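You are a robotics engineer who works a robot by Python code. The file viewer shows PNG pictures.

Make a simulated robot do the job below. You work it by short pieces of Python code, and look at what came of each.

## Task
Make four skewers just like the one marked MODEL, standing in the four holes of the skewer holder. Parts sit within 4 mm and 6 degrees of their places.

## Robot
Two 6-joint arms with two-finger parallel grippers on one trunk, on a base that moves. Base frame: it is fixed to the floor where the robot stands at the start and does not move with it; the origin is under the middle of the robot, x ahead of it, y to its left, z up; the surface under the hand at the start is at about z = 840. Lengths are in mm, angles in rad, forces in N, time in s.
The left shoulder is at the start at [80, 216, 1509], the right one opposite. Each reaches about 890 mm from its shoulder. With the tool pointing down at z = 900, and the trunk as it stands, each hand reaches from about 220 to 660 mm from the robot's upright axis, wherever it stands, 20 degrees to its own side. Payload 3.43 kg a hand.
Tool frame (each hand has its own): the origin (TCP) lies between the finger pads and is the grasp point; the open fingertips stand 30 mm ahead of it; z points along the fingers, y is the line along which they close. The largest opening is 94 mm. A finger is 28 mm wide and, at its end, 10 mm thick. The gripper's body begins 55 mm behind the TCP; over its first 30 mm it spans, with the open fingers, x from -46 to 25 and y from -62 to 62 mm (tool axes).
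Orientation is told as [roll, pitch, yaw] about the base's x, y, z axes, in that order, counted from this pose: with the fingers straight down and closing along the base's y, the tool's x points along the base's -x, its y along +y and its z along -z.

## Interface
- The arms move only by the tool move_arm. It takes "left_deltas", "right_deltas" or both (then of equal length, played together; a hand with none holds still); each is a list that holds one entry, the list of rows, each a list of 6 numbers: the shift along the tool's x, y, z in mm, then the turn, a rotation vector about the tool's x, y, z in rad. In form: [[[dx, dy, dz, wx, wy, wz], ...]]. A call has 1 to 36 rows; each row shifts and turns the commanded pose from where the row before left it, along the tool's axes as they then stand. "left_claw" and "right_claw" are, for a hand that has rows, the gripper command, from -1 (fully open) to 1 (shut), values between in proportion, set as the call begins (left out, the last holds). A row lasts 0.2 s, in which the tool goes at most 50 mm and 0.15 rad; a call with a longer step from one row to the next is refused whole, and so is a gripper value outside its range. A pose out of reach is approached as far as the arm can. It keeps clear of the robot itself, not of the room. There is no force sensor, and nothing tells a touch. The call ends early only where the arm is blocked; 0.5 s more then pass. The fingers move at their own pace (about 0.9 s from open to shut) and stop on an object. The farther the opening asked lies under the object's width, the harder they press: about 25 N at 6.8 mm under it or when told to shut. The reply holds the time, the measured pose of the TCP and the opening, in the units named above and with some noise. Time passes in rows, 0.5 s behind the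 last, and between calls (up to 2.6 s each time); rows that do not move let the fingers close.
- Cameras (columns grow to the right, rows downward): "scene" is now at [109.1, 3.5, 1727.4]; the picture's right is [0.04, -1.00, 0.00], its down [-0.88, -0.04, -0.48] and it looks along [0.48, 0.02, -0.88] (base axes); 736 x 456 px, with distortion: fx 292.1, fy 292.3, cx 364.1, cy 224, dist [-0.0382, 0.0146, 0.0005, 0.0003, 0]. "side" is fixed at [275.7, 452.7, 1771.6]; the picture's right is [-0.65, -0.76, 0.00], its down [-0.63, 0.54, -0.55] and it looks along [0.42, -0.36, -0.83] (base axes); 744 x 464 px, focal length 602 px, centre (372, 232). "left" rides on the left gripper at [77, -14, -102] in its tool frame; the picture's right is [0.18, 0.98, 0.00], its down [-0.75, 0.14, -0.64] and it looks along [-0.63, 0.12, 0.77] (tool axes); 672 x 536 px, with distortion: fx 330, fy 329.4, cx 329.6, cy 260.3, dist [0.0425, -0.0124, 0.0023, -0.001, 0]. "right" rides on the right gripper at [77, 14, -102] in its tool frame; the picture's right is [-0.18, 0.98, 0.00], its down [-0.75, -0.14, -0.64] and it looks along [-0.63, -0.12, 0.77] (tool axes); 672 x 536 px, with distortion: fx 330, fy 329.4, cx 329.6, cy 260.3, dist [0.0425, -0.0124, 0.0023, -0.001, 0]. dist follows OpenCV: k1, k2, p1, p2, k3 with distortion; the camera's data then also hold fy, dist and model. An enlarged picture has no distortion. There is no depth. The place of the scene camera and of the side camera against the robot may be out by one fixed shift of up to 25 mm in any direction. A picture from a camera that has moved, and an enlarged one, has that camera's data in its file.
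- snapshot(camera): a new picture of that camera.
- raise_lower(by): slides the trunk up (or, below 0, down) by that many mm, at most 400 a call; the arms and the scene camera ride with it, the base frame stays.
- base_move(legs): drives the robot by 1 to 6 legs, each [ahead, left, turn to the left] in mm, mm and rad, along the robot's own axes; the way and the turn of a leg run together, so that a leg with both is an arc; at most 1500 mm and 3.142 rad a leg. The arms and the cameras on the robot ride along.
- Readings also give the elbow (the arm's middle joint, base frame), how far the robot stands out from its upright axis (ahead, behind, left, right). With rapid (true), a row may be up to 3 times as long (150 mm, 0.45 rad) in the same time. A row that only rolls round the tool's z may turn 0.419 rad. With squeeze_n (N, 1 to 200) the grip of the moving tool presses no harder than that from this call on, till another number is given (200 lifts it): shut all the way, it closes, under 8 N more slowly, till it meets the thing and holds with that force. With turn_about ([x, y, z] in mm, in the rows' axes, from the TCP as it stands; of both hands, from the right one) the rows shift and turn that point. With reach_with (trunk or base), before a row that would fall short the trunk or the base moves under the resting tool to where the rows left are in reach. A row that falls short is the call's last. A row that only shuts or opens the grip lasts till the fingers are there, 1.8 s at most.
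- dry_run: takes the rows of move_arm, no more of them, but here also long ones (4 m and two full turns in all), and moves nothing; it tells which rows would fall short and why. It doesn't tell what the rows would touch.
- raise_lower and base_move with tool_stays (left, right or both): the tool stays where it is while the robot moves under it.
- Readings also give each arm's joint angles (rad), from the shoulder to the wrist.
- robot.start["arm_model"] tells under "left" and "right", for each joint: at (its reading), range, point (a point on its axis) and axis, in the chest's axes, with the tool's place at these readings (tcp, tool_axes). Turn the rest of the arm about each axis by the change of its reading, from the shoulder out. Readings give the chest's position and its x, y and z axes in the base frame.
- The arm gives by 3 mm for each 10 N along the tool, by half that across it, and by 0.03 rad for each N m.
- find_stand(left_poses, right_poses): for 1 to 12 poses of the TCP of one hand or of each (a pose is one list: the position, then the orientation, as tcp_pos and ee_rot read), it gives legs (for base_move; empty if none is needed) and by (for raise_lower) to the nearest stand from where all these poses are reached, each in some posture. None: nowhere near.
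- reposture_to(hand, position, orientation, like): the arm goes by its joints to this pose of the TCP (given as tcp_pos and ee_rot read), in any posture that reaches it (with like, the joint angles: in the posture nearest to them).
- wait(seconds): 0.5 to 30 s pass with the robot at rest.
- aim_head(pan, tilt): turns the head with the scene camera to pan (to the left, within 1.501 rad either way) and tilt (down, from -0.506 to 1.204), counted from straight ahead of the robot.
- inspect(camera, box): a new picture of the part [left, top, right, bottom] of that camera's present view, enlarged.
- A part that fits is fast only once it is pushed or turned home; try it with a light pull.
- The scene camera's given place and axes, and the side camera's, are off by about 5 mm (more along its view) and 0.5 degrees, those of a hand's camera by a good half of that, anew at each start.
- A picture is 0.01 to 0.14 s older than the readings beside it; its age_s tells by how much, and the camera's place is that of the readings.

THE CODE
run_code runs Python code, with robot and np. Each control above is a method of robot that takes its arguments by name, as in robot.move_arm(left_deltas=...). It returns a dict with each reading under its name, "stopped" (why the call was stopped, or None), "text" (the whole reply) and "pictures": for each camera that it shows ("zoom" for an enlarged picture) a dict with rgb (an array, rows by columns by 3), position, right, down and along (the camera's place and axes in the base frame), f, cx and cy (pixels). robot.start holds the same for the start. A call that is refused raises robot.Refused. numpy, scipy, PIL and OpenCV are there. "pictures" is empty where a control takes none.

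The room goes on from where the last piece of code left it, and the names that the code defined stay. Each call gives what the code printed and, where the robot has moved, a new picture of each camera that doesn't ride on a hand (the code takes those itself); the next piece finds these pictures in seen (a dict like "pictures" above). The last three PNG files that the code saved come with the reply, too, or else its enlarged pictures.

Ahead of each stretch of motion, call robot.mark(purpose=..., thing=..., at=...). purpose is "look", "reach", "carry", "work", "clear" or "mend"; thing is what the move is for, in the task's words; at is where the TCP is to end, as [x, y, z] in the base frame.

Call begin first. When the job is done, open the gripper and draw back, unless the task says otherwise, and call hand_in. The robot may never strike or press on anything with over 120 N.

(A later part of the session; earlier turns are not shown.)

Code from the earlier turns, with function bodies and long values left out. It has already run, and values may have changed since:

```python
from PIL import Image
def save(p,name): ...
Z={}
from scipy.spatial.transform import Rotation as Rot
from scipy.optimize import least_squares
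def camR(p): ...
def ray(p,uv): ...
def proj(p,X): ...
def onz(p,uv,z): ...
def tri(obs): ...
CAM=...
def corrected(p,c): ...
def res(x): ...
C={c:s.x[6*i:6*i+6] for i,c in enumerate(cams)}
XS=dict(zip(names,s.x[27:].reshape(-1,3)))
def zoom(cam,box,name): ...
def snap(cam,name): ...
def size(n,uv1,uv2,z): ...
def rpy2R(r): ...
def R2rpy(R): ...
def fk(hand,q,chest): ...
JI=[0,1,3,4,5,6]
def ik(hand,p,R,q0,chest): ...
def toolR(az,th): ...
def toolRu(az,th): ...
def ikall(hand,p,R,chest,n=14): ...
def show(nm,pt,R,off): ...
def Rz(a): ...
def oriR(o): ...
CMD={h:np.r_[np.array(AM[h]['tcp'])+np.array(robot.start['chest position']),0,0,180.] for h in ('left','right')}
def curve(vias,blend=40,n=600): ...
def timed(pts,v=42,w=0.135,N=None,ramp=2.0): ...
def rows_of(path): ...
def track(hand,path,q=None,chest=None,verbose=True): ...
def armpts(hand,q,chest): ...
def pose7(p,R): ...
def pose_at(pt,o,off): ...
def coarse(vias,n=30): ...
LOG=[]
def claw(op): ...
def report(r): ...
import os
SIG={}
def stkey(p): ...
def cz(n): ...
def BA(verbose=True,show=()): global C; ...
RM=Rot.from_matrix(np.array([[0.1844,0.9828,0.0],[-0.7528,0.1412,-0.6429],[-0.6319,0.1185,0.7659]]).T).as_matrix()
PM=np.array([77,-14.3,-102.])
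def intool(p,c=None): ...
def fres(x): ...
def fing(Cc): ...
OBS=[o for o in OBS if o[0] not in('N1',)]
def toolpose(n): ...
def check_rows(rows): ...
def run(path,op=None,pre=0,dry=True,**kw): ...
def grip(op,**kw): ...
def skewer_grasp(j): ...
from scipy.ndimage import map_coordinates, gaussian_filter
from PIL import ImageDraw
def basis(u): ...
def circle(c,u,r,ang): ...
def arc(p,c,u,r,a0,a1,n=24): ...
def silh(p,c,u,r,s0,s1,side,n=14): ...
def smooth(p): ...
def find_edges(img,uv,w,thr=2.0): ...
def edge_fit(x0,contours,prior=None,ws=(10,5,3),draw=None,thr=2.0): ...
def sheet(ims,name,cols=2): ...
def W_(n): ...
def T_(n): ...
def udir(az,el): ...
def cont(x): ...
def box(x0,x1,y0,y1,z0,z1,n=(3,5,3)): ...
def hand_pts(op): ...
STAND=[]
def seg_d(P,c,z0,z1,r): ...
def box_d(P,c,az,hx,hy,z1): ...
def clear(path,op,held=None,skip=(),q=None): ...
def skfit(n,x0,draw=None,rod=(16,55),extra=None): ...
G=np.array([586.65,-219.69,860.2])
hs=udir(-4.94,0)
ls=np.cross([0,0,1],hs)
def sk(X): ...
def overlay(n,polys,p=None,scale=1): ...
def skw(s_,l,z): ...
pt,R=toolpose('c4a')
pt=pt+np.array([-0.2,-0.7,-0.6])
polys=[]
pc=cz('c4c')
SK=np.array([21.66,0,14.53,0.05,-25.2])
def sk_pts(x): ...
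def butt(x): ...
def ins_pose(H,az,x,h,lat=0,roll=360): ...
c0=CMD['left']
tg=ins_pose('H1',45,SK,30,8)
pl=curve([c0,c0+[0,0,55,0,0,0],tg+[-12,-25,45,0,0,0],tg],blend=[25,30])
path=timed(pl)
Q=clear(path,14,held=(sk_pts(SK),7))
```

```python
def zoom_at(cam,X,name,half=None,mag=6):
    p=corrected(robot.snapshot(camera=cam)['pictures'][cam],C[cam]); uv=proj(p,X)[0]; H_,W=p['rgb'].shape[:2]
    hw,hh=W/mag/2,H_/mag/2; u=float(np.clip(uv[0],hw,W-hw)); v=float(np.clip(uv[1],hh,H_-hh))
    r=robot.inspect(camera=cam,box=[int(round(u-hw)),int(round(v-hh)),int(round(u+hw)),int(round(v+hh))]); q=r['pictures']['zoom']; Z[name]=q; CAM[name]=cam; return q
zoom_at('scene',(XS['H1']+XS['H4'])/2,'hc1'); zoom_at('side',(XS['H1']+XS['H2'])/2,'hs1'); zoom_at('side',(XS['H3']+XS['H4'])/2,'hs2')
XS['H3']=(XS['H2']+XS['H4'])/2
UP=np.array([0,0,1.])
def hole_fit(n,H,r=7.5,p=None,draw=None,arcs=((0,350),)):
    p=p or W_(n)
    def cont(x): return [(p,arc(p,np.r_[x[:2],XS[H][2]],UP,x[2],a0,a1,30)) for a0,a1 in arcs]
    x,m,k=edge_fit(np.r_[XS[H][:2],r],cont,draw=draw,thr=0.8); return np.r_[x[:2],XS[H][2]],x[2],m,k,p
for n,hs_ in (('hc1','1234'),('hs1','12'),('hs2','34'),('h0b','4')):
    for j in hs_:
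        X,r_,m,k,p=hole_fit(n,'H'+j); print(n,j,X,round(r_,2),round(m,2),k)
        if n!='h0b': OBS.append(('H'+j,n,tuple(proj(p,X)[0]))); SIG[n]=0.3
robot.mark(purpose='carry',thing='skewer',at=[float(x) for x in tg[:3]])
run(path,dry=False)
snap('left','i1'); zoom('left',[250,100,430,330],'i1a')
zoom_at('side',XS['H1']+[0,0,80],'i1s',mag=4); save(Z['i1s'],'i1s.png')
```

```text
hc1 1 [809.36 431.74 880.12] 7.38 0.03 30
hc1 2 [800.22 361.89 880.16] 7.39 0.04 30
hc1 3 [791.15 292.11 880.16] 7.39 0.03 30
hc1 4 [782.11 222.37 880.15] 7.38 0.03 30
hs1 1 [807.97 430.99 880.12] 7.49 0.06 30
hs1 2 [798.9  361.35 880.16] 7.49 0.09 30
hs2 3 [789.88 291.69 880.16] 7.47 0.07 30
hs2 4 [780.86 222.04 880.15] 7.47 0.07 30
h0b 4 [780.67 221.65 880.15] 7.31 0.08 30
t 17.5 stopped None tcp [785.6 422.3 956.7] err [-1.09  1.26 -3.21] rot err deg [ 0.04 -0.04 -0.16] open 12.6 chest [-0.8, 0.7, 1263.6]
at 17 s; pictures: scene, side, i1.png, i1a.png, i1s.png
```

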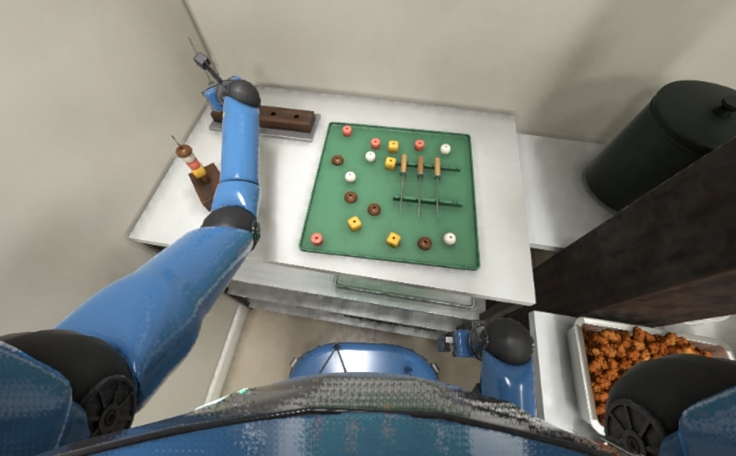

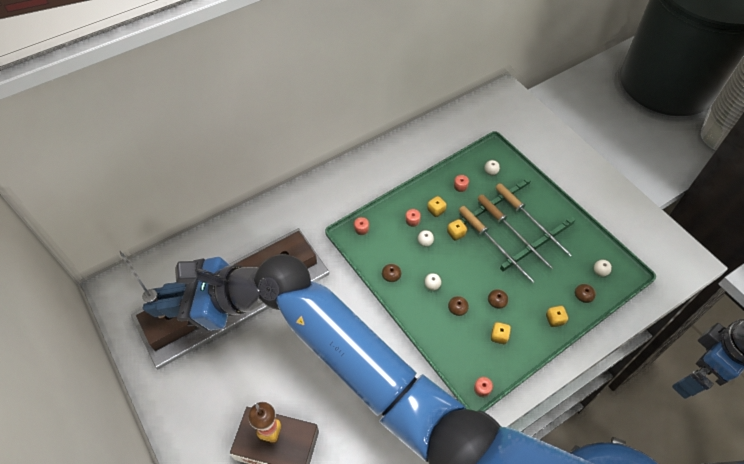

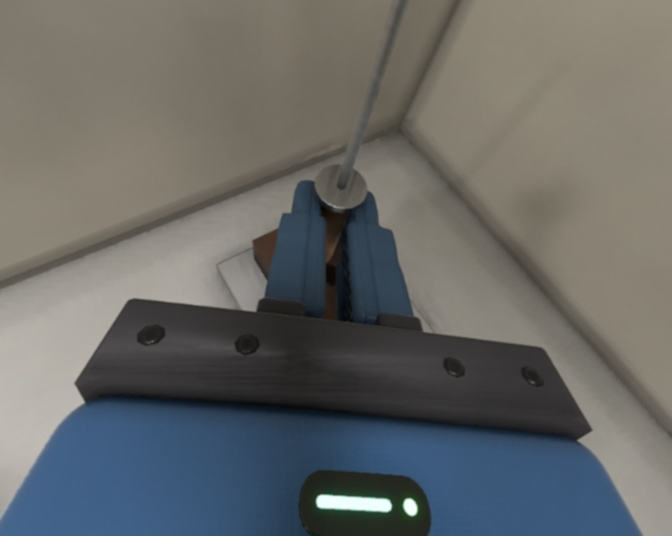

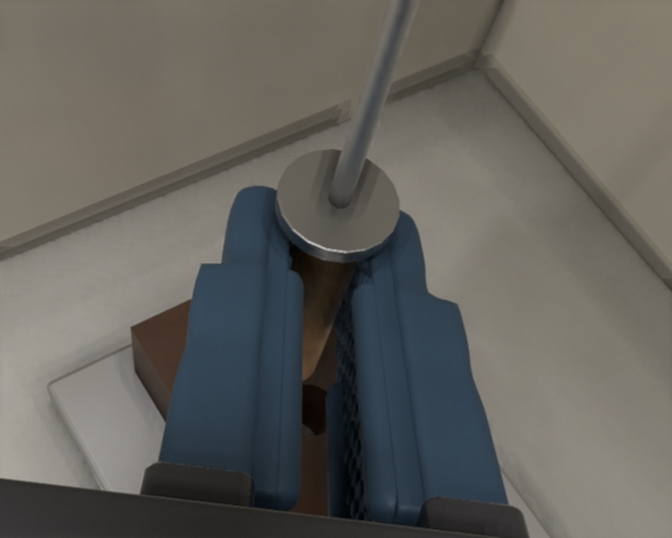

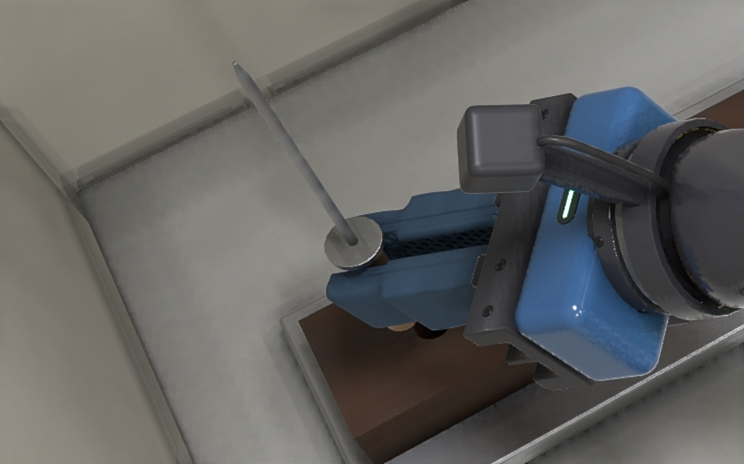

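```python
Hs={1:np.array([807.97,430.99,880.15]),2:np.array([798.9,361.35,880.15]),3:np.array([789.88,291.69,880.15]),4:np.array([780.86,222.04,880.15])}
SIDE=C['side'].copy()
def SD(n): q=corrected(Z[n],SIDE); q['name']=n; return q
ha=(Hs[1]-Hs[4]); print(np.linalg.norm(ha)/3); ha/=np.linalg.norm(ha); hn=np.cross(ha,UP); print(np.degrees(np.arctan2(hn[1],hn[0])))
hc=(Hs[1]+Hs[4])/2
def line(a,b,n=20): return np.linspace(a,b,n)
def blk(nn,aa): return hc+nn*hn+aa*ha
def cont(x):
    p=SD('hs1'); q=SD('hs2')
    return [(p,line(blk(x[0],70),blk(x[0],145))),(p,line(blk(-x[1],70),blk(-x[1],145))),(p,line(blk(-26,x[2]),blk(26,x[2]))),(q,line(blk(x[0],-145),blk(x[0],-40))),(q,line(blk(-26,-x[3]),blk(26,-x[3])))]
BL,m,k=edge_fit([30,30,150,150],cont,ws=(6,4,3),thr=0.7); print(BL,m,k)
zoom_at('side',Hs[1]+[0,0,62],'i1s6'); zoom('left',[262,215,374,305],'i1b'); zoom('left',[285,130,397,220],'i1c'); zoom('left',[310,0,422,90],'i1d'); zoom('left',[205,205,317,295],'i1e')
sheet([Image.fromarray(Z[n]['rgb']) for n in ('i1s6','i1b','i1d','i1e')],'fit')
for n in ('i1b','i1c','i1d','i1e'): os.remove(n+'.png')
```

```text
70.23377993846299
-7.392485328928562
[ 29.99  30.17 150.51 150.42] 0.04833511822892236 99
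at 17 s; pictures: fit.png
```

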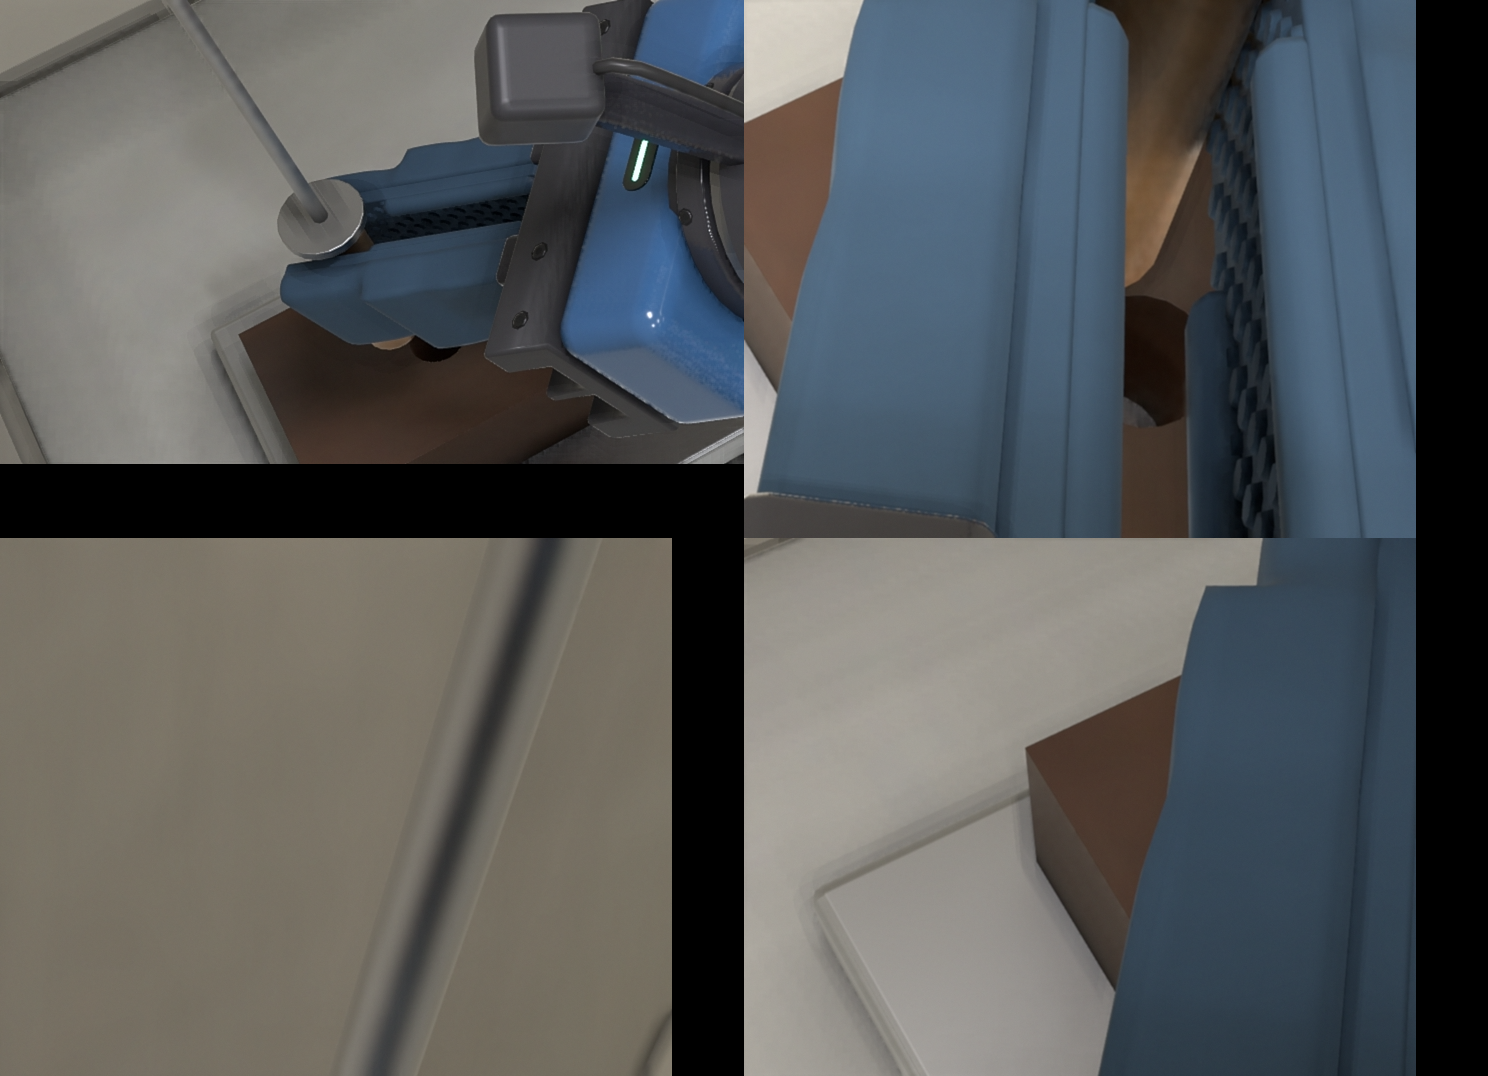

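```python
def edge_fit(x0,contours,prior=None,ws=(10,5,3),draw=None,thr=2.0,mask=None,info=None):
    x=np.array(x0,float)
    for w in ws:
        cs=contours(x); E=[]
        for k,c in enumerate(cs):
            p,X=c[:2]; e,n_,ok=find_edges(smooth(Z[p['name']]),proj(p,X),w*(c[2] if len(c)>2 else 1),thr)
            if mask is not None: ok=ok&mask(x,p,X)
            E.append((e,n_,ok))
        def res(x):
            r=[((proj(c[0],c[1])-e)*n_).sum(1)[ok]/(0.7*(c[2] if len(c)>2 else 1)) for c,(e,n_,ok) in zip(contours(x),E)]
            if prior is not None: r.append(prior(x))
            return np.concatenate(r)
        npx=sum(int(e[2].sum()) for e in E)
        def rob(x):
            r=res(x); r[:npx]=np.sign(r[:npx])*np.sqrt(np.log1p(r[:npx]**2)); return r
        s=least_squares(rob,x,x_scale='jac'); x=s.x
    if info is not None:
        info['cov']=np.linalg.pinv(s.jac.T@s.jac); info['per']=[(c[0]['name'],int(ok.sum()),round(float(np.median(((proj(c[0],c[1])-e)*n_).sum(1)[ok])),1) if ok.any() else None) for c,(e,n_,ok) in zip(contours(x),E)]
    if draw:
        ims={}
        for c,(e,n_,ok) in zip(contours(x),E):
            p,X=c[:2]
            if p['name'] not in ims: ims[p['name']]=Image.fromarray(Z[p['name']]['rgb']).convert('RGB')
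            d=ImageDraw.Draw(ims[p['name']])
            for q,o in zip(proj(p,X),ok):
                if o: d.ellipse([q[0]-1,q[1]-1,q[0]+1,q[1]+1],fill=(0,255,255))
                else: d.point(tuple(q),fill=(255,255,0))
            for q in e[ok]: d.point(tuple(q),fill=(255,0,0))
        sheet(list(ims.values()),draw,cols=2 if len(ims)<5 else 3)
    return x,float(np.median(np.abs(res(x)[:npx]))*0.7),npx
def hand_boxes(op,m=0.7):
    B=[]
    for sg in (1,-1):
        for (x0,x1,y0,y1,z0,z1) in ((-14,14,0.3,10,14,30),(-14,14,0.3,15.5,-10,14.5),(-14,14,0.3,17.5,-50,-10),(11,14.5,-1.2,2,-45,9),(-14.5,-11,-1.2,2,-45,9)):
            ys=sorted((sg*(op/2+y0),sg*(op/2+y1))); B.append((x0-m,x1+m,ys[0]-m,ys[1]+m,z0-m,z1+m))
    B+= [(-26,26,-57,57,-100,-53),(-50,50,-46,46,-260,-100)]
    return np.array(B)
def hidden(cam,X,B):
    "cam, X in the tool frame"
    d=X-cam; d=np.where(np.abs(d)<1e-9,1e-9,d); out=np.zeros(len(X),bool)
    for b in B:
        t0=(b[0::2]-cam)/d; t1=(b[1::2]-cam)/d; tn=np.minimum(t0,t1).max(1); tf=np.maximum(t0,t1).min(1)
        out|=(tn<tf)&(tf>0)&(tn<1-1.5/np.linalg.norm(d,axis=1))
    return out
def hid_cyl(cam,X,c,u,r,s0,s1,skip=2.5):
    d=cam-X; L=np.linalg.norm(d,axis=1); d=d/L[:,None]; t=np.arange(skip,110,0.7)
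    Pq=X[:,None]+t[None,:,None]*d[:,None]-c; s_=Pq@u; rr=np.linalg.norm(Pq-s_[...,None]*u,axis=2)
    return ((rr<r)&(s_>s0)&(s_<s1)).any(1)
def align_fit(j,hand_imgs,side_imgs,sk0,op=12.6,dp0=(0,0,0),draw='fit',ws=(14,7,3),sig_dp=3.0,sig_sk=(0.5,0.3,0.5,0.3,0.4)):
    n0=hand_imgs[0]; Rt0=camR(Z[n0])@RM.T; pt0=np.array(Z[n0]['position'])-Rt0@PM; H=Hs[j]
    def unpack(x):
        Rt=Rot.from_rotvec(np.radians(x[3:6])).as_matrix()@Rt0; b0=butt(sk0); pt=pt0+Rt0@b0-Rt@b0+x[:3]
        return pt,Rt,pt+Rt@x[6:9],Rt@udir(x[9],x[10])
    def cont(x):
        pt,Rt,G,u=unpack(x); out=[]
        for n in hand_imgs+side_imgs:
            if CAM[n]=='left':
                p=T_(n); p['position']=pt+Rt@p['position']
                for k in ('right','down','along'): p[k]=Rt@p[k]
                sc=1.0
            else: p=SD(n); sc=0.5
            L=[arc(p,G,u,10.5,95,160,9),arc(p,G,u,10.5,200,265,9),arc(p,G-3*u,u,10.5,-50,50,10),arc(p,G-63.2*u,u,6.8,-85,85,40),arc(p,H,UP,7.5,0,355,72)]
            for sd in (-1,1): L+=[silh(p,G,u,2.0,22,112,sd,20),silh(p,G,u,7.0,-61,-30,sd,12)]
            a0=(H-hc)@ha
            L+=[line(blk(BL[0],max(a0-90,-147)),blk(BL[0],min(a0+90,147)),40),line(blk(-BL[1],max(a0-90,-147)),blk(-BL[1],min(a0+90,147)),40)]
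            if j==1: L.append(line(blk(-27,BL[2]),blk(27,BL[2])))
            if j==4: L.append(line(blk(-27,-BL[3]),blk(27,-BL[3])))
            for jj in (j-1,j+1):
                if jj in Hs and jj>len(STAND): L.append(arc(p,Hs[jj],UP,7.5,0,350,30))
            out+=[(p,X,sc) for X in L]
        return out
    def mask(x,p,X):
        pt,Rt,G,u=unpack(x); cam=np.array(p['position']); B=hand_boxes(op)
        if CAM[p['name']]!='left': B=np.r_[B,[[55,100,-36,8,-130,-85],[25,80,-30,2,-150,-100]]]
        h=hidden((cam-pt)@Rt,(X-pt)@Rt,B)
        onholder=abs(X[:,2].mean()-H[2])<0.01
        h|=hid_cyl(cam,X,G,u,7.5 if onholder else 6.0,-63.6,0,skip=0 if onholder else 3)|hid_cyl(cam,X,G,u,11 if onholder else 9.5,-3.5,0.5,skip=4)
        for sx,sy,zt in STAND: h|=hid_cyl(cam,X,np.array([sx,sy,880]),UP,8,-1,34,0)|hid_cyl(cam,X,np.array([sx,sy,880]),UP,11.5,29,35,0)|hid_cyl(cam,X,np.array([sx,sy,880]),UP,3.5,0,160,0)
        if not onholder: h|=X[:,2]<H[2]+0.3
        return ~h
    x0=np.r_[dp0,0,0,0,sk0]; info={}
    pri=lambda x:np.r_[(x[:3]-dp0)/sig_dp,x[3:6]/0.15,(x[6:]-sk0)/np.array(sig_sk)]
    x,m,k=edge_fit(x0,cont,prior=pri,ws=ws,thr=0.5,mask=mask,draw=draw,info=info)
    def bw(x): pt,Rt,G,u=unpack(x); return G-63.2*u-H
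    J=np.array([(bw(x+1e-4*e)-bw(x))/1e-4 for e in np.eye(len(x))]).T
    pt,Rt,G,u=unpack(x)
    print('fit',x,'med %.2f n %d'%(m,k)); print('butt - hole',bw(x),'+-',np.sqrt(np.diag(J@info['cov']@J.T)),'tilt deg',np.degrees(u[:2]))
    return dict(x=x,off=bw(x),u=u,pt=pt,Rt=Rt,per=[q for q in info['per'] if q[1]])
F=align_fit(1,['i1b','i1c','i1e','i1d'],['i1s6','i1s'],SK); print(F['per'])
```

```text
fit [ -0.61  -0.27  -0.78  -0.19   0.87   0.07  21.31   0.07  14.96   0.06 -25.01] med 0.63 n 309
butt - hole [-5.87  7.59 27.43] +- [0.11 0.06 0.22] tilt deg [0.89 0.09]
[('i1b', 8, 0.1), ('i1b', 17, -0.7), ('i1b', 7, -0.0), ('i1b', 1, 0.1), ('i1c', 9, 0.1), ('i1c', 9, 0.1), ('i1c', 10, -0.2), ('i1c', 2, -2.5), ('i1c', 2, 0.9), ('i1e', 3, -0.1), ('i1e', 3, 0.1), ('i1d', 4, -0.6), ('i1d', 5, 2.4), ('i1s6', 8, 1.2), ('i1s6', 5, 0.6), ('i1s6', 10, 0.3), ('i1s6', 22, 0.1), ('i1s6', 17, -0.3), ('i1s6', 17, 0.5), ('i1s6', 4, 0.1), ('i1s6', 8, 0.1), ('i1s6', 15, -0.2), ('i1s', 6, 1.5), ('i1s', 6, 0.9), ('i1s', 10, 0.2), ('i1s', 22, 0.4), ('i1s', 20, -0.3), ('i1s', 20, 0.4), ('i1s', 4, -0.1), ('i1s', 15, -0.2), ('i1s', 20, 0.1)]
at 17 s; pictures: none, as the robot has not moved
```

View /workdir/runs/start0/fit.png

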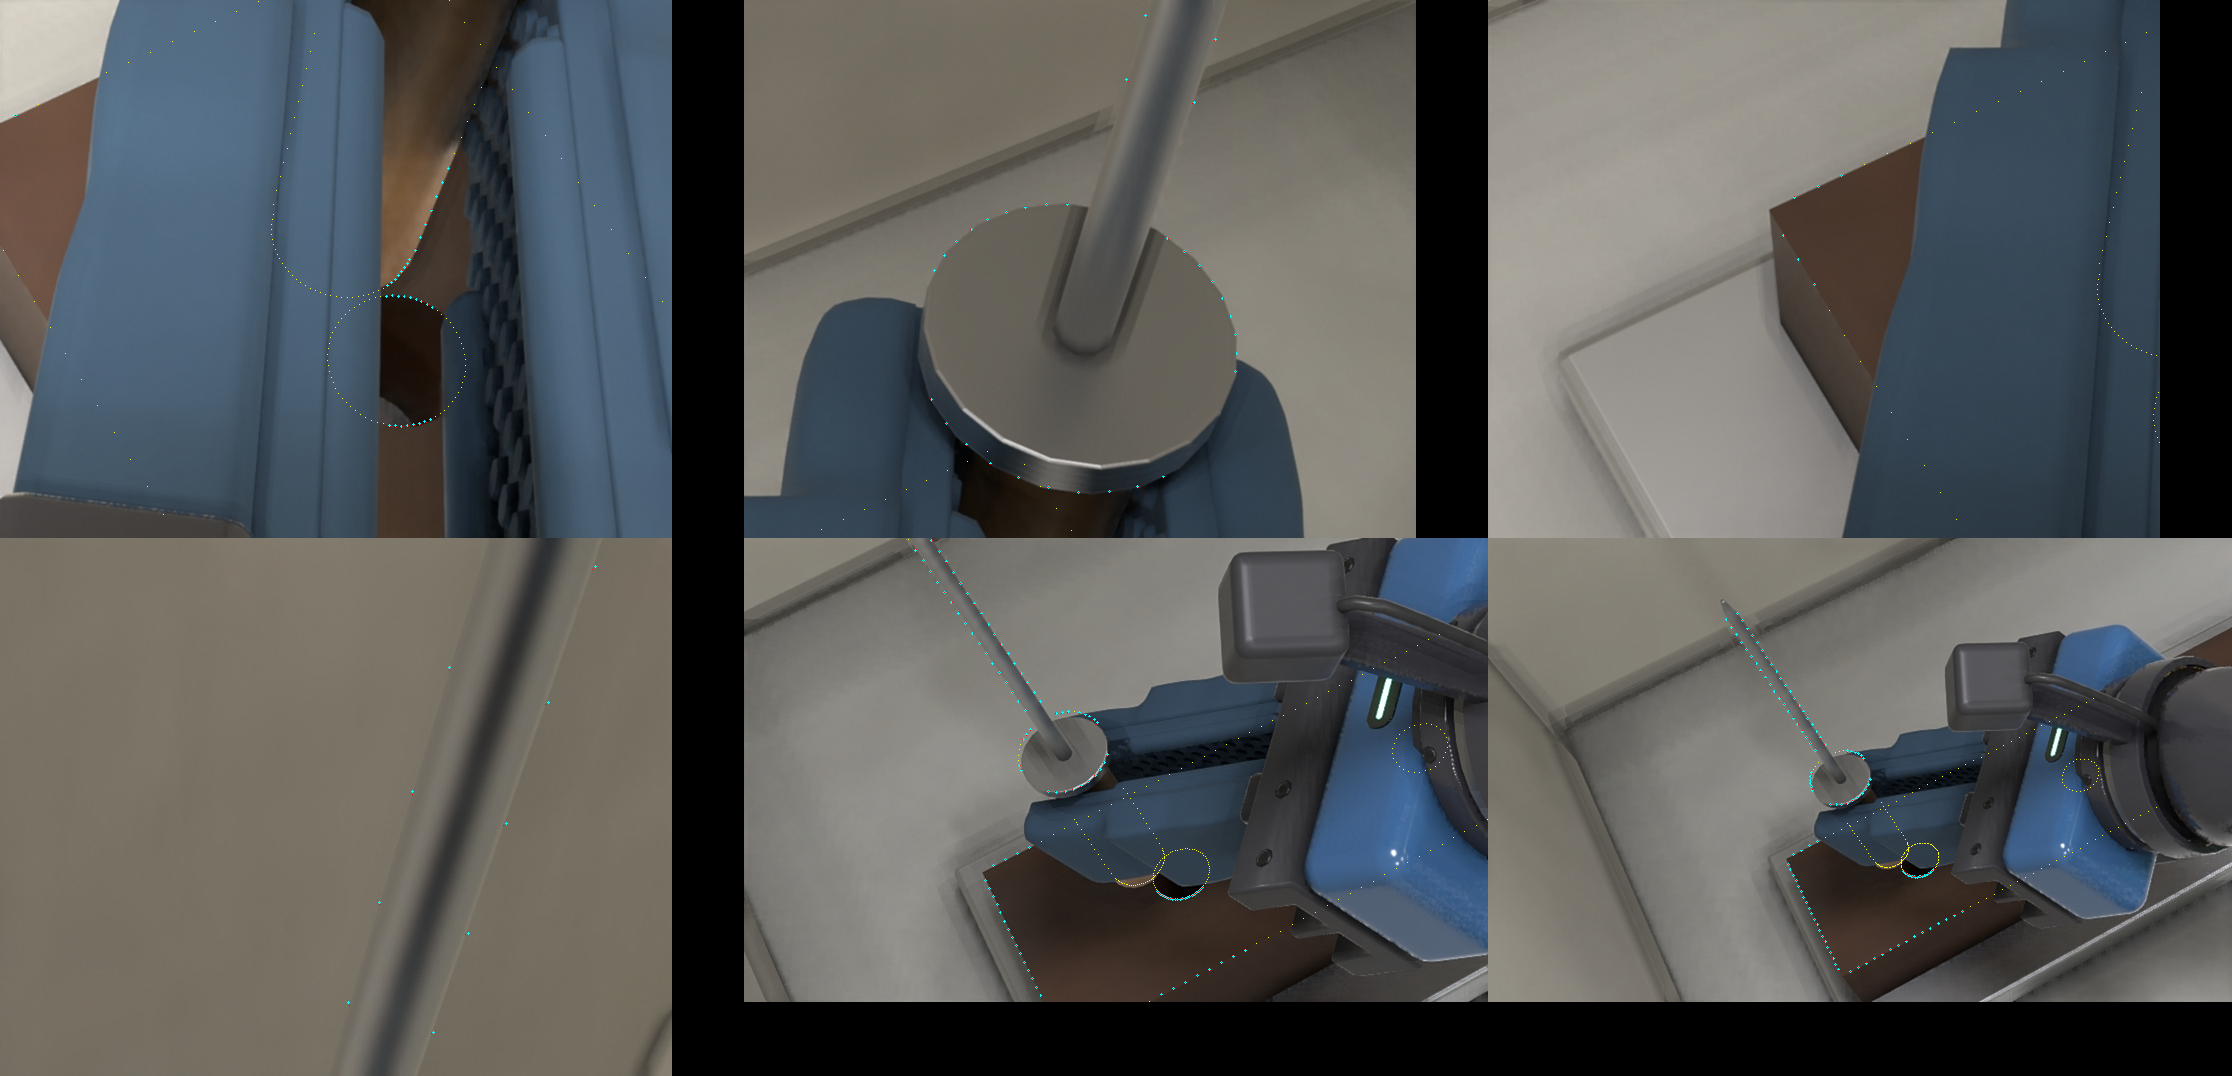

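```python
n0='i1b'; Rt0=camR(Z[n0])@RM.T; pt0=np.array(Z[n0]['position'])-Rt0@PM; print(pt0,pt0-CMD['left'][:3])
x=F['x']; G0=pt0+Rt0@x[6:9]; u0=Rt0@udir(x[9],x[10])
print(proj(SD('i1s6'),G0),proj(SD('i1s'),G0+127*u0),proj(SD('i1s6'),G0-63.2*u0-6.8*np.array([1,0,0])))
# hand ray to the hole, side ray to the guard
def r3(dp):
    p=T_('i1b'); p['position']=pt0+dp+Rt0@p['position']
    for k in ('right','down','along'): p[k]=Rt0@p[k]
    return np.r_[(proj(p,Hs[1])[0]-[396.5,361])/10,(proj(SD('i1s6'),G0+dp)[0]-[320.5,217])/3.5]
s=least_squares(r3,[0,0,0]); print(s.x,s.fun, proj(SD('i1s'),G0+s.x+127*u0))
F=align_fit(1,['i1b','i1c','i1e','i1d'],['i1s6'],SK,dp0=s.x,ws=(6,4,3)); 
im=Image.open('fit.png'); im.crop((744,538,1488,1002)).resize((1488,928),Image.BICUBIC).save('fit2.png')
```

```text
[786.69 422.9  958.55] [-0.    1.86 -1.36]
[[317.05 210.44]] [[230.86  57.05]] [[404.04 339.44]]
[ 0.04  0.19 -3.35] [ 0.   -0.02 -0.01 -0.  ] [[233.87  62.68]]
fit [ -0.83   0.05  -1.72  -0.09   0.1   -0.13  21.24   0.06  15.09  -0.05 -25.15] med 0.35 n 186
butt - hole [-5.84  8.02 26.37] +- [0.09 0.04 0.18] tilt deg [-0.05 -0.04]
at 17 s; pictures: fit2.png
```

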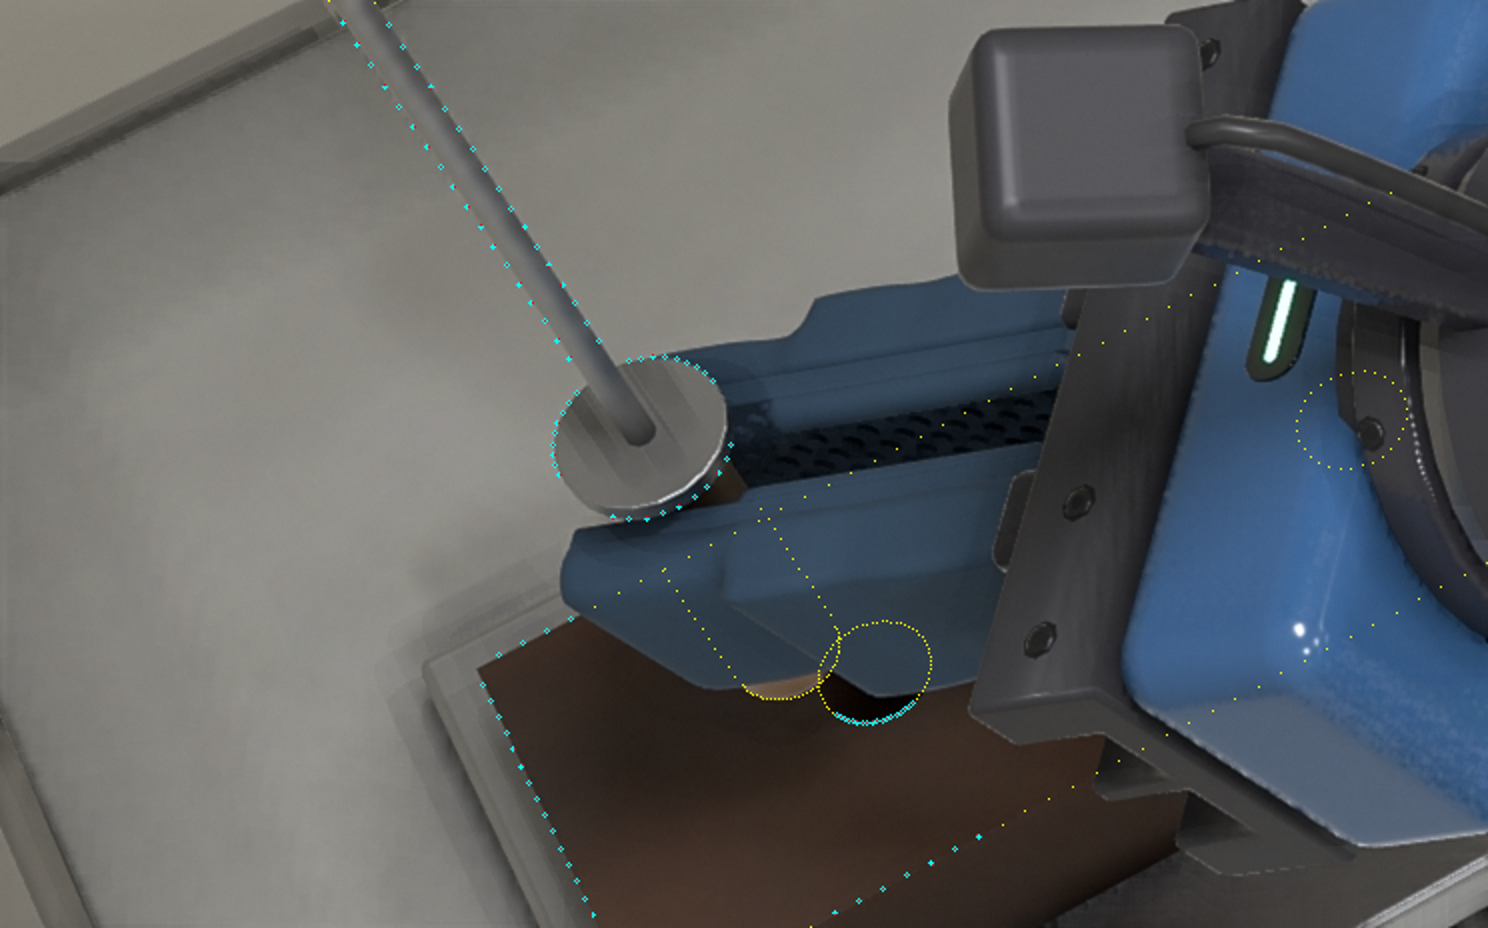

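```python
SK=F['x'][6:].copy()
def shift(d,v=15,**kw):
    tg=CMD['left'].copy(); tg[:3]+=d; return run(timed(curve([CMD['left'],tg]),v=v),**kw)
d=np.array([0,0,2.5])-F['off']
robot.mark(purpose='carry',thing='skewer',at=[float(x) for x in CMD['left'][:3]+d+[0,0,-20]])
shift(d)
def look_align(j,tag,expect,draw='fit',side=True,**kw):
    for nm,bx in (('b',[262,215,374,305]),('c',[285,130,397,220]),('d',[310,0,422,90]),('e',[150,180,318,315]),('f',[360,200,528,335])):
        q=robot.inspect(camera='left',box=bx)['pictures']['zoom']; Z[tag+nm]=q; CAM[tag+nm]='left'
    zoom_at('side',Hs[j]+[0,0,expect[2]+35],tag+'s')
    n0=tag+'b'; Rt0=camR(Z[n0])@RM.T; pt0=np.array(Z[n0]['position'])-Rt0@PM
    dp0=Hs[j]+expect-(pt0+Rt0@butt(SK)); print('dp0',dp0)
    F=align_fit(j,[tag+k for k in 'bcdef'],[tag+'s'] if side else [],SK,dp0=dp0,draw=draw,**kw); return F
def crops(tag):
    im=Image.open('fit.png'); w,h=im.width//3,im.height//2
    sheet([im.crop((200,60,560,420)).resize((720,720),Image.BICUBIC),im.crop((2*w+200,h+130,2*w+530,h+460)).resize((720,720),Image.BICUBIC)],'fit2')
F=look_align(1,'i2',np.array([0,0,2.5]),ws=(6,4,3),sig_sk=(0.15,0.1,0.15,0.1,0.15)); crops('i2')
```

```text
t 18.5 stopped None tcp [791.2 412.7 934.8] err [-1.34 -0.32 -1.23] rot err deg [ 0.04 -0.04 -0.05] open 12.6 chest [-0.6, 0.8, 1263.6]
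dp0 [-0.27  2.05 -1.55]
fit [  0.41   1.9   -3.01  -0.12   0.03  -0.11  21.24   0.07  15.13  -0.06 -25.19] med 0.31 n 178
butt - hole [ 0.76 -0.1   1.02] +- [0.1  0.08 0.19] tilt deg [-0.13  0.1 ]
at 19 s; pictures: scene, side, fit2.png
```

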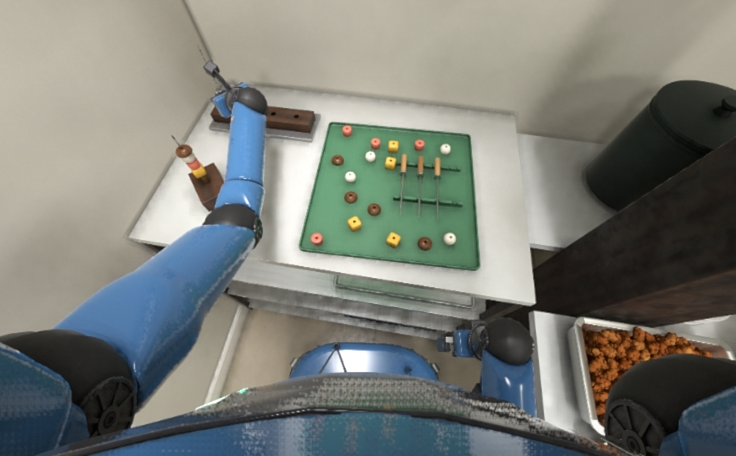

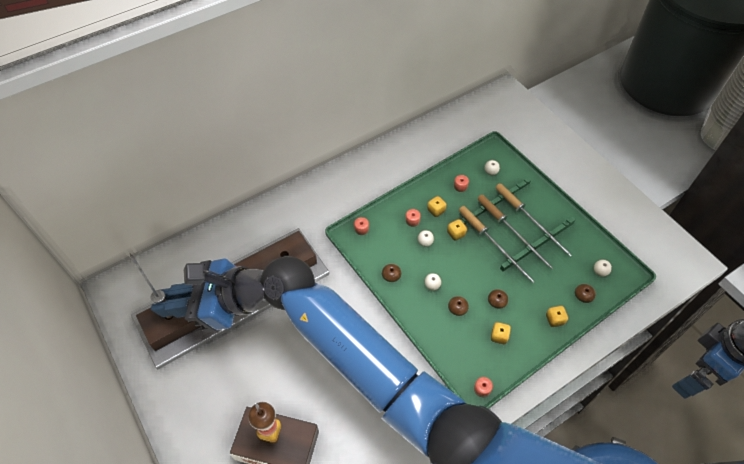

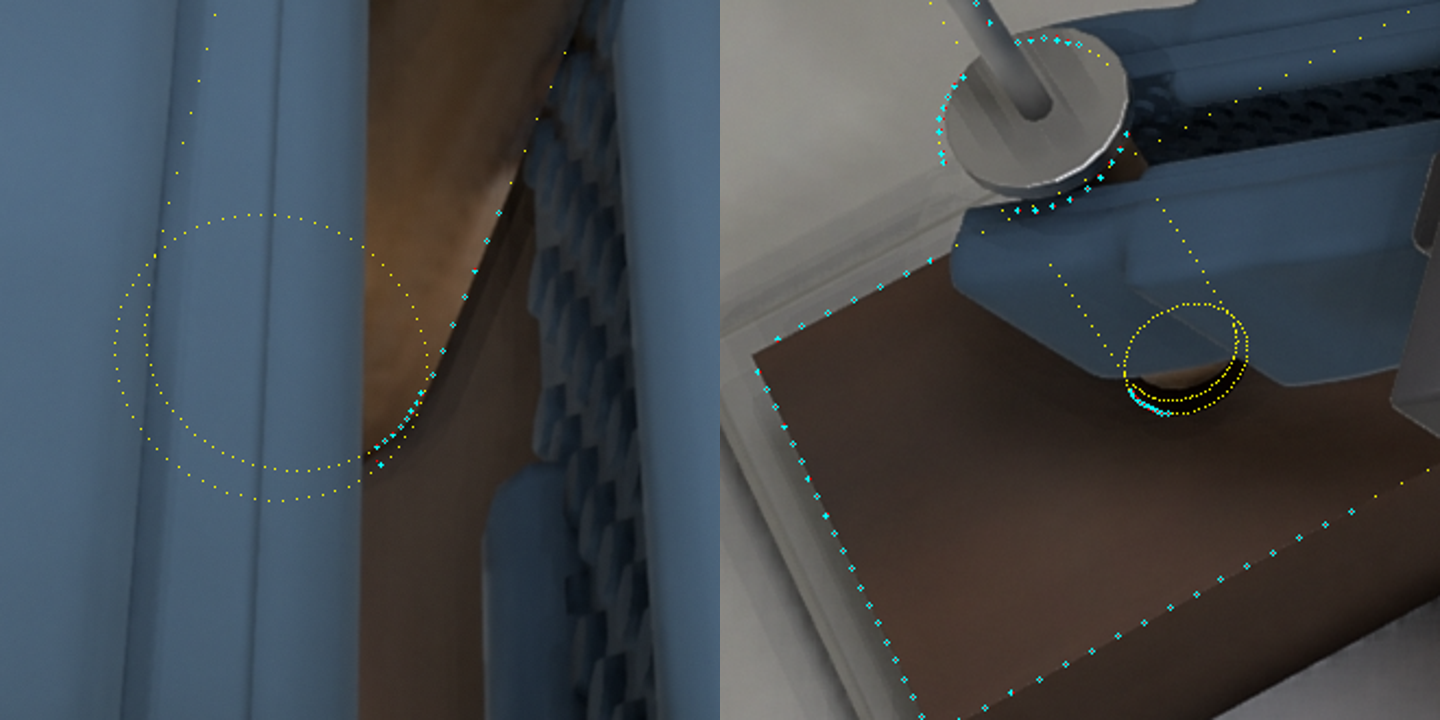

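```python
def gradimg(n):
    p=Z[n]
    if 'gx' not in p:
        g=gaussian_filter(np.sqrt(p['rgb'].astype(float)+8)*16,(1.2,1.2,0)); p['gy'],p['gx']=np.gradient(g,axis=(0,1))
    return p['gx'],p['gy']
def coarse(x0,cont,mask,cands,cap=4.0):
    "best of the candidate parameter offsets, by edge strength across the contours"
    cs=cont(x0); keep=[mask(x0,c[0],c[1]) if mask else np.ones(len(c[1]),bool) for c in cs]
    base=[proj(c[0],c[1]) for c in cs]; dims=np.flatnonzero(np.abs(cands).max(0)>0)
    Js=[[ (proj(c[0],c[1])-b)/0.1 for c,b in zip(cont(x0+0.1*np.eye(len(x0))[k]),base)] for k in dims]
    sc=np.zeros(len(cands))
    for i,(c,b,kp) in enumerate(zip(cs,base,keep)):
        gx,gy=gradimg(c[0]['name']); Hh,Ww=gx.shape[:2]
        kp=kp&(b[:,0]>15)&(b[:,0]<Ww-15)&(b[:,1]>15)&(b[:,1]<Hh-15)
        if not kp.any(): continue
        t=np.gradient(b,axis=0); t/=np.linalg.norm(t,axis=1)[:,None]; nr=np.c_[-t[:,1],t[:,0]][kp]
        uv=b[kp][None]+sum(cands[:,k][:,None,None]*Js[a][i][kp][None] for a,k in enumerate(dims))
        u=np.clip(np.round(uv[...,0]).astype(int),0,Ww-1); v=np.clip(np.round(uv[...,1]).astype(int),0,Hh-1)
        g=np.linalg.norm(gx[v,u]*nr[None,:,0,None]+gy[v,u]*nr[None,:,1,None],axis=2)
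        sc+=np.sqrt(np.minimum(g,cap)).sum(1)
    return x0+cands[np.argmax(sc)],sc
import inspect as _i
def hand_boxes(op,m=0.7):
    B=[]
    for sg in (1,-1):
        for (x0,x1,y0,y1,z0,z1) in ((-13.3,13.3,0.3,7,14,29.3),(-11,11,0.3,9.5,14,27),(-13.3,13.3,0.3,12,-10,14),(-11.5,11.5,0.3,14,-10,13),(-13.3,13.3,0.3,15,-50,-10),(11,13.8,-1.2,2,-45,9),(-13.8,-11,-1.2,2,-45,9)):
            ys=sorted((sg*(op/2+y0),sg*(op/2+y1))); B.append((x0-m,x1+m,ys[0]-m,ys[1]+m,z0-m,z1+m))
    B+= [(-26,26,-57,57,-100,-53),(-50,50,-46,46,-260,-100)]
    return np.array(B)
def align_fit(j,hand_imgs,side_imgs,sk0,op=12.6,dp0=(0,0,0),draw='fit',ws=(5,4,3),sig_dp=3.0,sig_sk=(0.5,0.3,0.5,0.3,0.4),rng=3.0):
    n0=hand_imgs[0]; Rt0=camR(Z[n0])@RM.T; pt0=np.array(Z[n0]['position'])-Rt0@PM; H=Hs[j]
    def unpack(x):
        Rt=Rot.from_rotvec(np.radians(x[3:6])).as_matrix()@Rt0; b0=butt(sk0); pt=pt0+Rt0@b0-Rt@b0+x[:3]
        return pt,Rt,pt+Rt@x[6:9],Rt@udir(x[9],x[10])
    def cont(x):
        pt,Rt,G,u=unpack(x); out=[]
        for n in hand_imgs+side_imgs:
            if CAM[n]=='left':
                p=T_(n); p['position']=pt+Rt@p['position']
                for k in ('right','down','along'): p[k]=Rt@p[k]
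                sc=1.0
            else: p=SD(n); sc=0.6
            L=[arc(p,G,u,10.45,90,160,14),arc(p,G,u,10.45,200,270,14),arc(p,G-63.2*u,u,6.8,-85,85,40)]
            if CAM[n]=='left':
                L+=[arc(p,G-3*u,u,10.5,-50,50,10),arc(p,H,UP,7.5,0,355,72)]; a0=(H-hc)@ha
                L+=[line(blk(BL[0],max(a0-90,-147)),blk(BL[0],min(a0+90,147)),90),line(blk(-BL[1],max(a0-90,-147)),blk(-BL[1],min(a0+90,147)),60)]
                if j==1: L.append(line(blk(-27,BL[2]),blk(28,BL[2]),30))
                if j==4: L.append(line(blk(-27,-BL[3]),blk(28,-BL[3]),30))
                for jj in (j-1,j+1):
                    if jj in Hs and jj>len(STAND): L.append(arc(p,Hs[jj],UP,7.5,0,350,30))
            for sd in (-1,1): L+=[silh(p,G,u,2.0,22,112,sd,20),silh(p,G,u,7.0,-61,-30,sd,12)]
            out+=[(p,X,sc) for X in L]
        return out
    def mask(x,p,X):
        pt,Rt,G,u=unpack(x); cam=np.array(p['position']); B=hand_boxes(op)
        if CAM[p['name']]!='left': B=np.r_[B,[[55,100,-36,8,-130,-85],[25,80,-30,2,-150,-100]]]
        h=hidden((cam-pt)@Rt,(X-pt)@Rt,B)
        onholder=abs(X[:,2].mean()-H[2])<1e-3 and X[:,2].std()<1e-6
        h|=hid_cyl(cam,X,G,u,7.3 if onholder else 6.0,-63.4,0,skip=0 if onholder else 3)|hid_cyl(cam,X,G,u,11 if onholder else 9.5,-3.5,0.5,skip=4)
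        for sx,sy,zt in STAND: h|=hid_cyl(cam,X,np.array([sx,sy,880]),UP,8,-1,34,0)|hid_cyl(cam,X,np.array([sx,sy,880]),UP,11.5,29,35,0)|hid_cyl(cam,X,np.array([sx,sy,880]),UP,3.5,0,160,0)
        return ~h
    x0=np.r_[dp0,0,0,0,sk0]; info={}
    if rng:
        g=np.arange(-rng,rng+.01,0.2); cd=np.array(np.meshgrid(g,g,np.arange(-1.5*rng,1.5*rng+.01,0.3))).reshape(3,-1).T
        x1,sc=coarse(x0,cont,mask,np.c_[cd,np.zeros((len(cd),8))]); print('coarse',x1[:3]-x0[:3])
    else: x1=x0
    pri=lambda x:np.r_[(x[:3]-dp0)/sig_dp,x[3:6]/0.12,(x[6:]-sk0)/np.array(sig_sk)]
    x,m,k=edge_fit(x1,cont,prior=pri,ws=ws,thr=0.5,mask=mask,draw=draw,info=info)
    def bw(x): pt,Rt,G,u=unpack(x); return G-63.2*u-H
    J=np.array([(bw(x+1e-4*e)-bw(x))/1e-4 for e in np.eye(len(x))]).T
    pt,Rt,G,u=unpack(x)
    print('fit',x,'med %.2f n %d'%(m,k)); print('butt - hole',bw(x),'+-',np.sqrt(np.diag(J@info['cov']@J.T)),'tilt deg',np.degrees(u[:2]))
    return dict(x=x,off=bw(x),u=u,pt=pt,Rt=Rt,per=[q for q in info['per'] if q[1]])
F=look_align(1,'i2',np.array([0,0,2.5]),sig_sk=(0.15,0.1,0.15,0.1,0.15)); crops('i2'); print(F['per'])
```

```text
dp0 [-0.27  2.05 -1.55]
coarse [ 0.  -1.4  1.2]
fit [ -0.19   0.6   -0.69  -0.13   0.16  -0.06  21.31   0.07  15.05  -0.11 -25.36] med 0.27 n 187
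butt - hole [ 0.3  -1.34  3.45] +- [0.07 0.04 0.09] tilt deg [-0.15  0.02]
[('i2b', 9, -0.7), ('i2b', 2, -0.4), ('i2b', 7, 0.3), ('i2c', 14, -0.1), ('i2c', 14, -0.2), ('i2c', 10, -0.1), ('i2c', 6, -0.1), ('i2c', 2, -1.9), ('i2c', 2, 1.8), ('i2d', 3, -2.7), ('i2d', 5, 0.1), ('i2e', 2, -0.3), ('i2e', 17, 0.0), ('i2e', 22, 0.1), ('i2f', 1, -2.1), ('i2s', 13, 0.0), ('i2s', 14, -0.1), ('i2s', 14, 0.1), ('i2s', 15, -0.9), ('i2s', 15, 0.2)]
at 19 s; pictures: fit2.png
```

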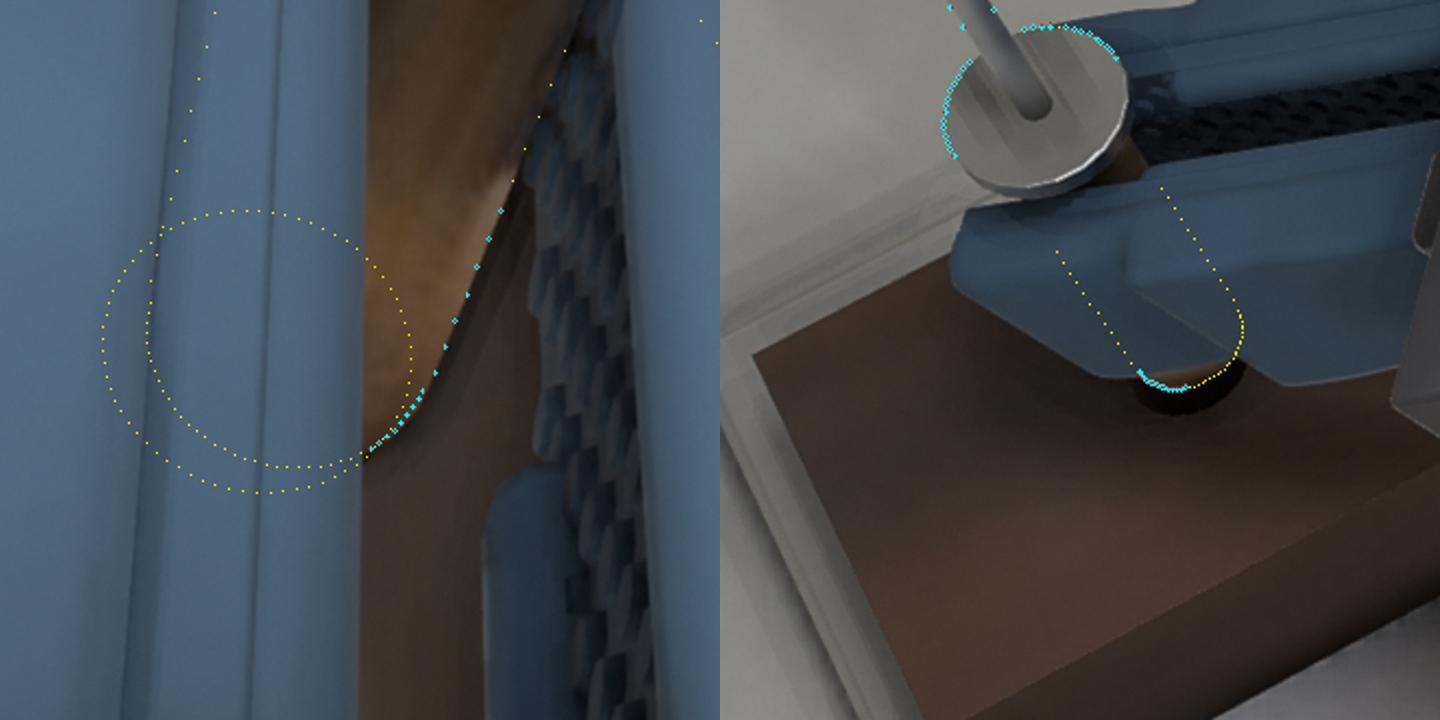

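```python
SK=F['x'][6:].copy()
shift(np.array([0,0,1.6])-F['off'],dry=False)
F=look_align(1,'i3',np.array([0,0,1.6]),sig_sk=(0.15,0.1,0.15,0.1,0.15),rng=2); crops('i3')
print([l['r']['left_joint angles'] for l in LOG[-3:]])
```

```text
t 19.1 stopped None tcp [791.1 413.5 933.6] err [-1.14 -0.86 -0.59] rot err deg [ 0.01 -0.08 -0.15] open 12.6 chest [-0.6, 0.9, 1263.6]
dp0 [-1.14  1.06 -1.28]
coarse [ 0.4 -0.4  0.3]
fit [ -0.85   0.8   -0.87   0.03   0.02  -0.07  21.36   0.07  14.94  -0.13 -25.38] med 0.35 n 196
butt - hole [ 0.26 -0.32  2.1 ] +- [0.07 0.04 0.09] tilt deg [-0.24 -0.08]
[[0.131, 0.696, 0.0, 1.103, -0.759, -0.92, -2.307], [0.115, 0.709, 0.0, 1.009, -0.819, -0.873, -2.217], [0.117, 0.709, 0.0, 1.004, -0.819, -0.869, -2.215]]
at 19 s; pictures: scene, side, fit2.png
```

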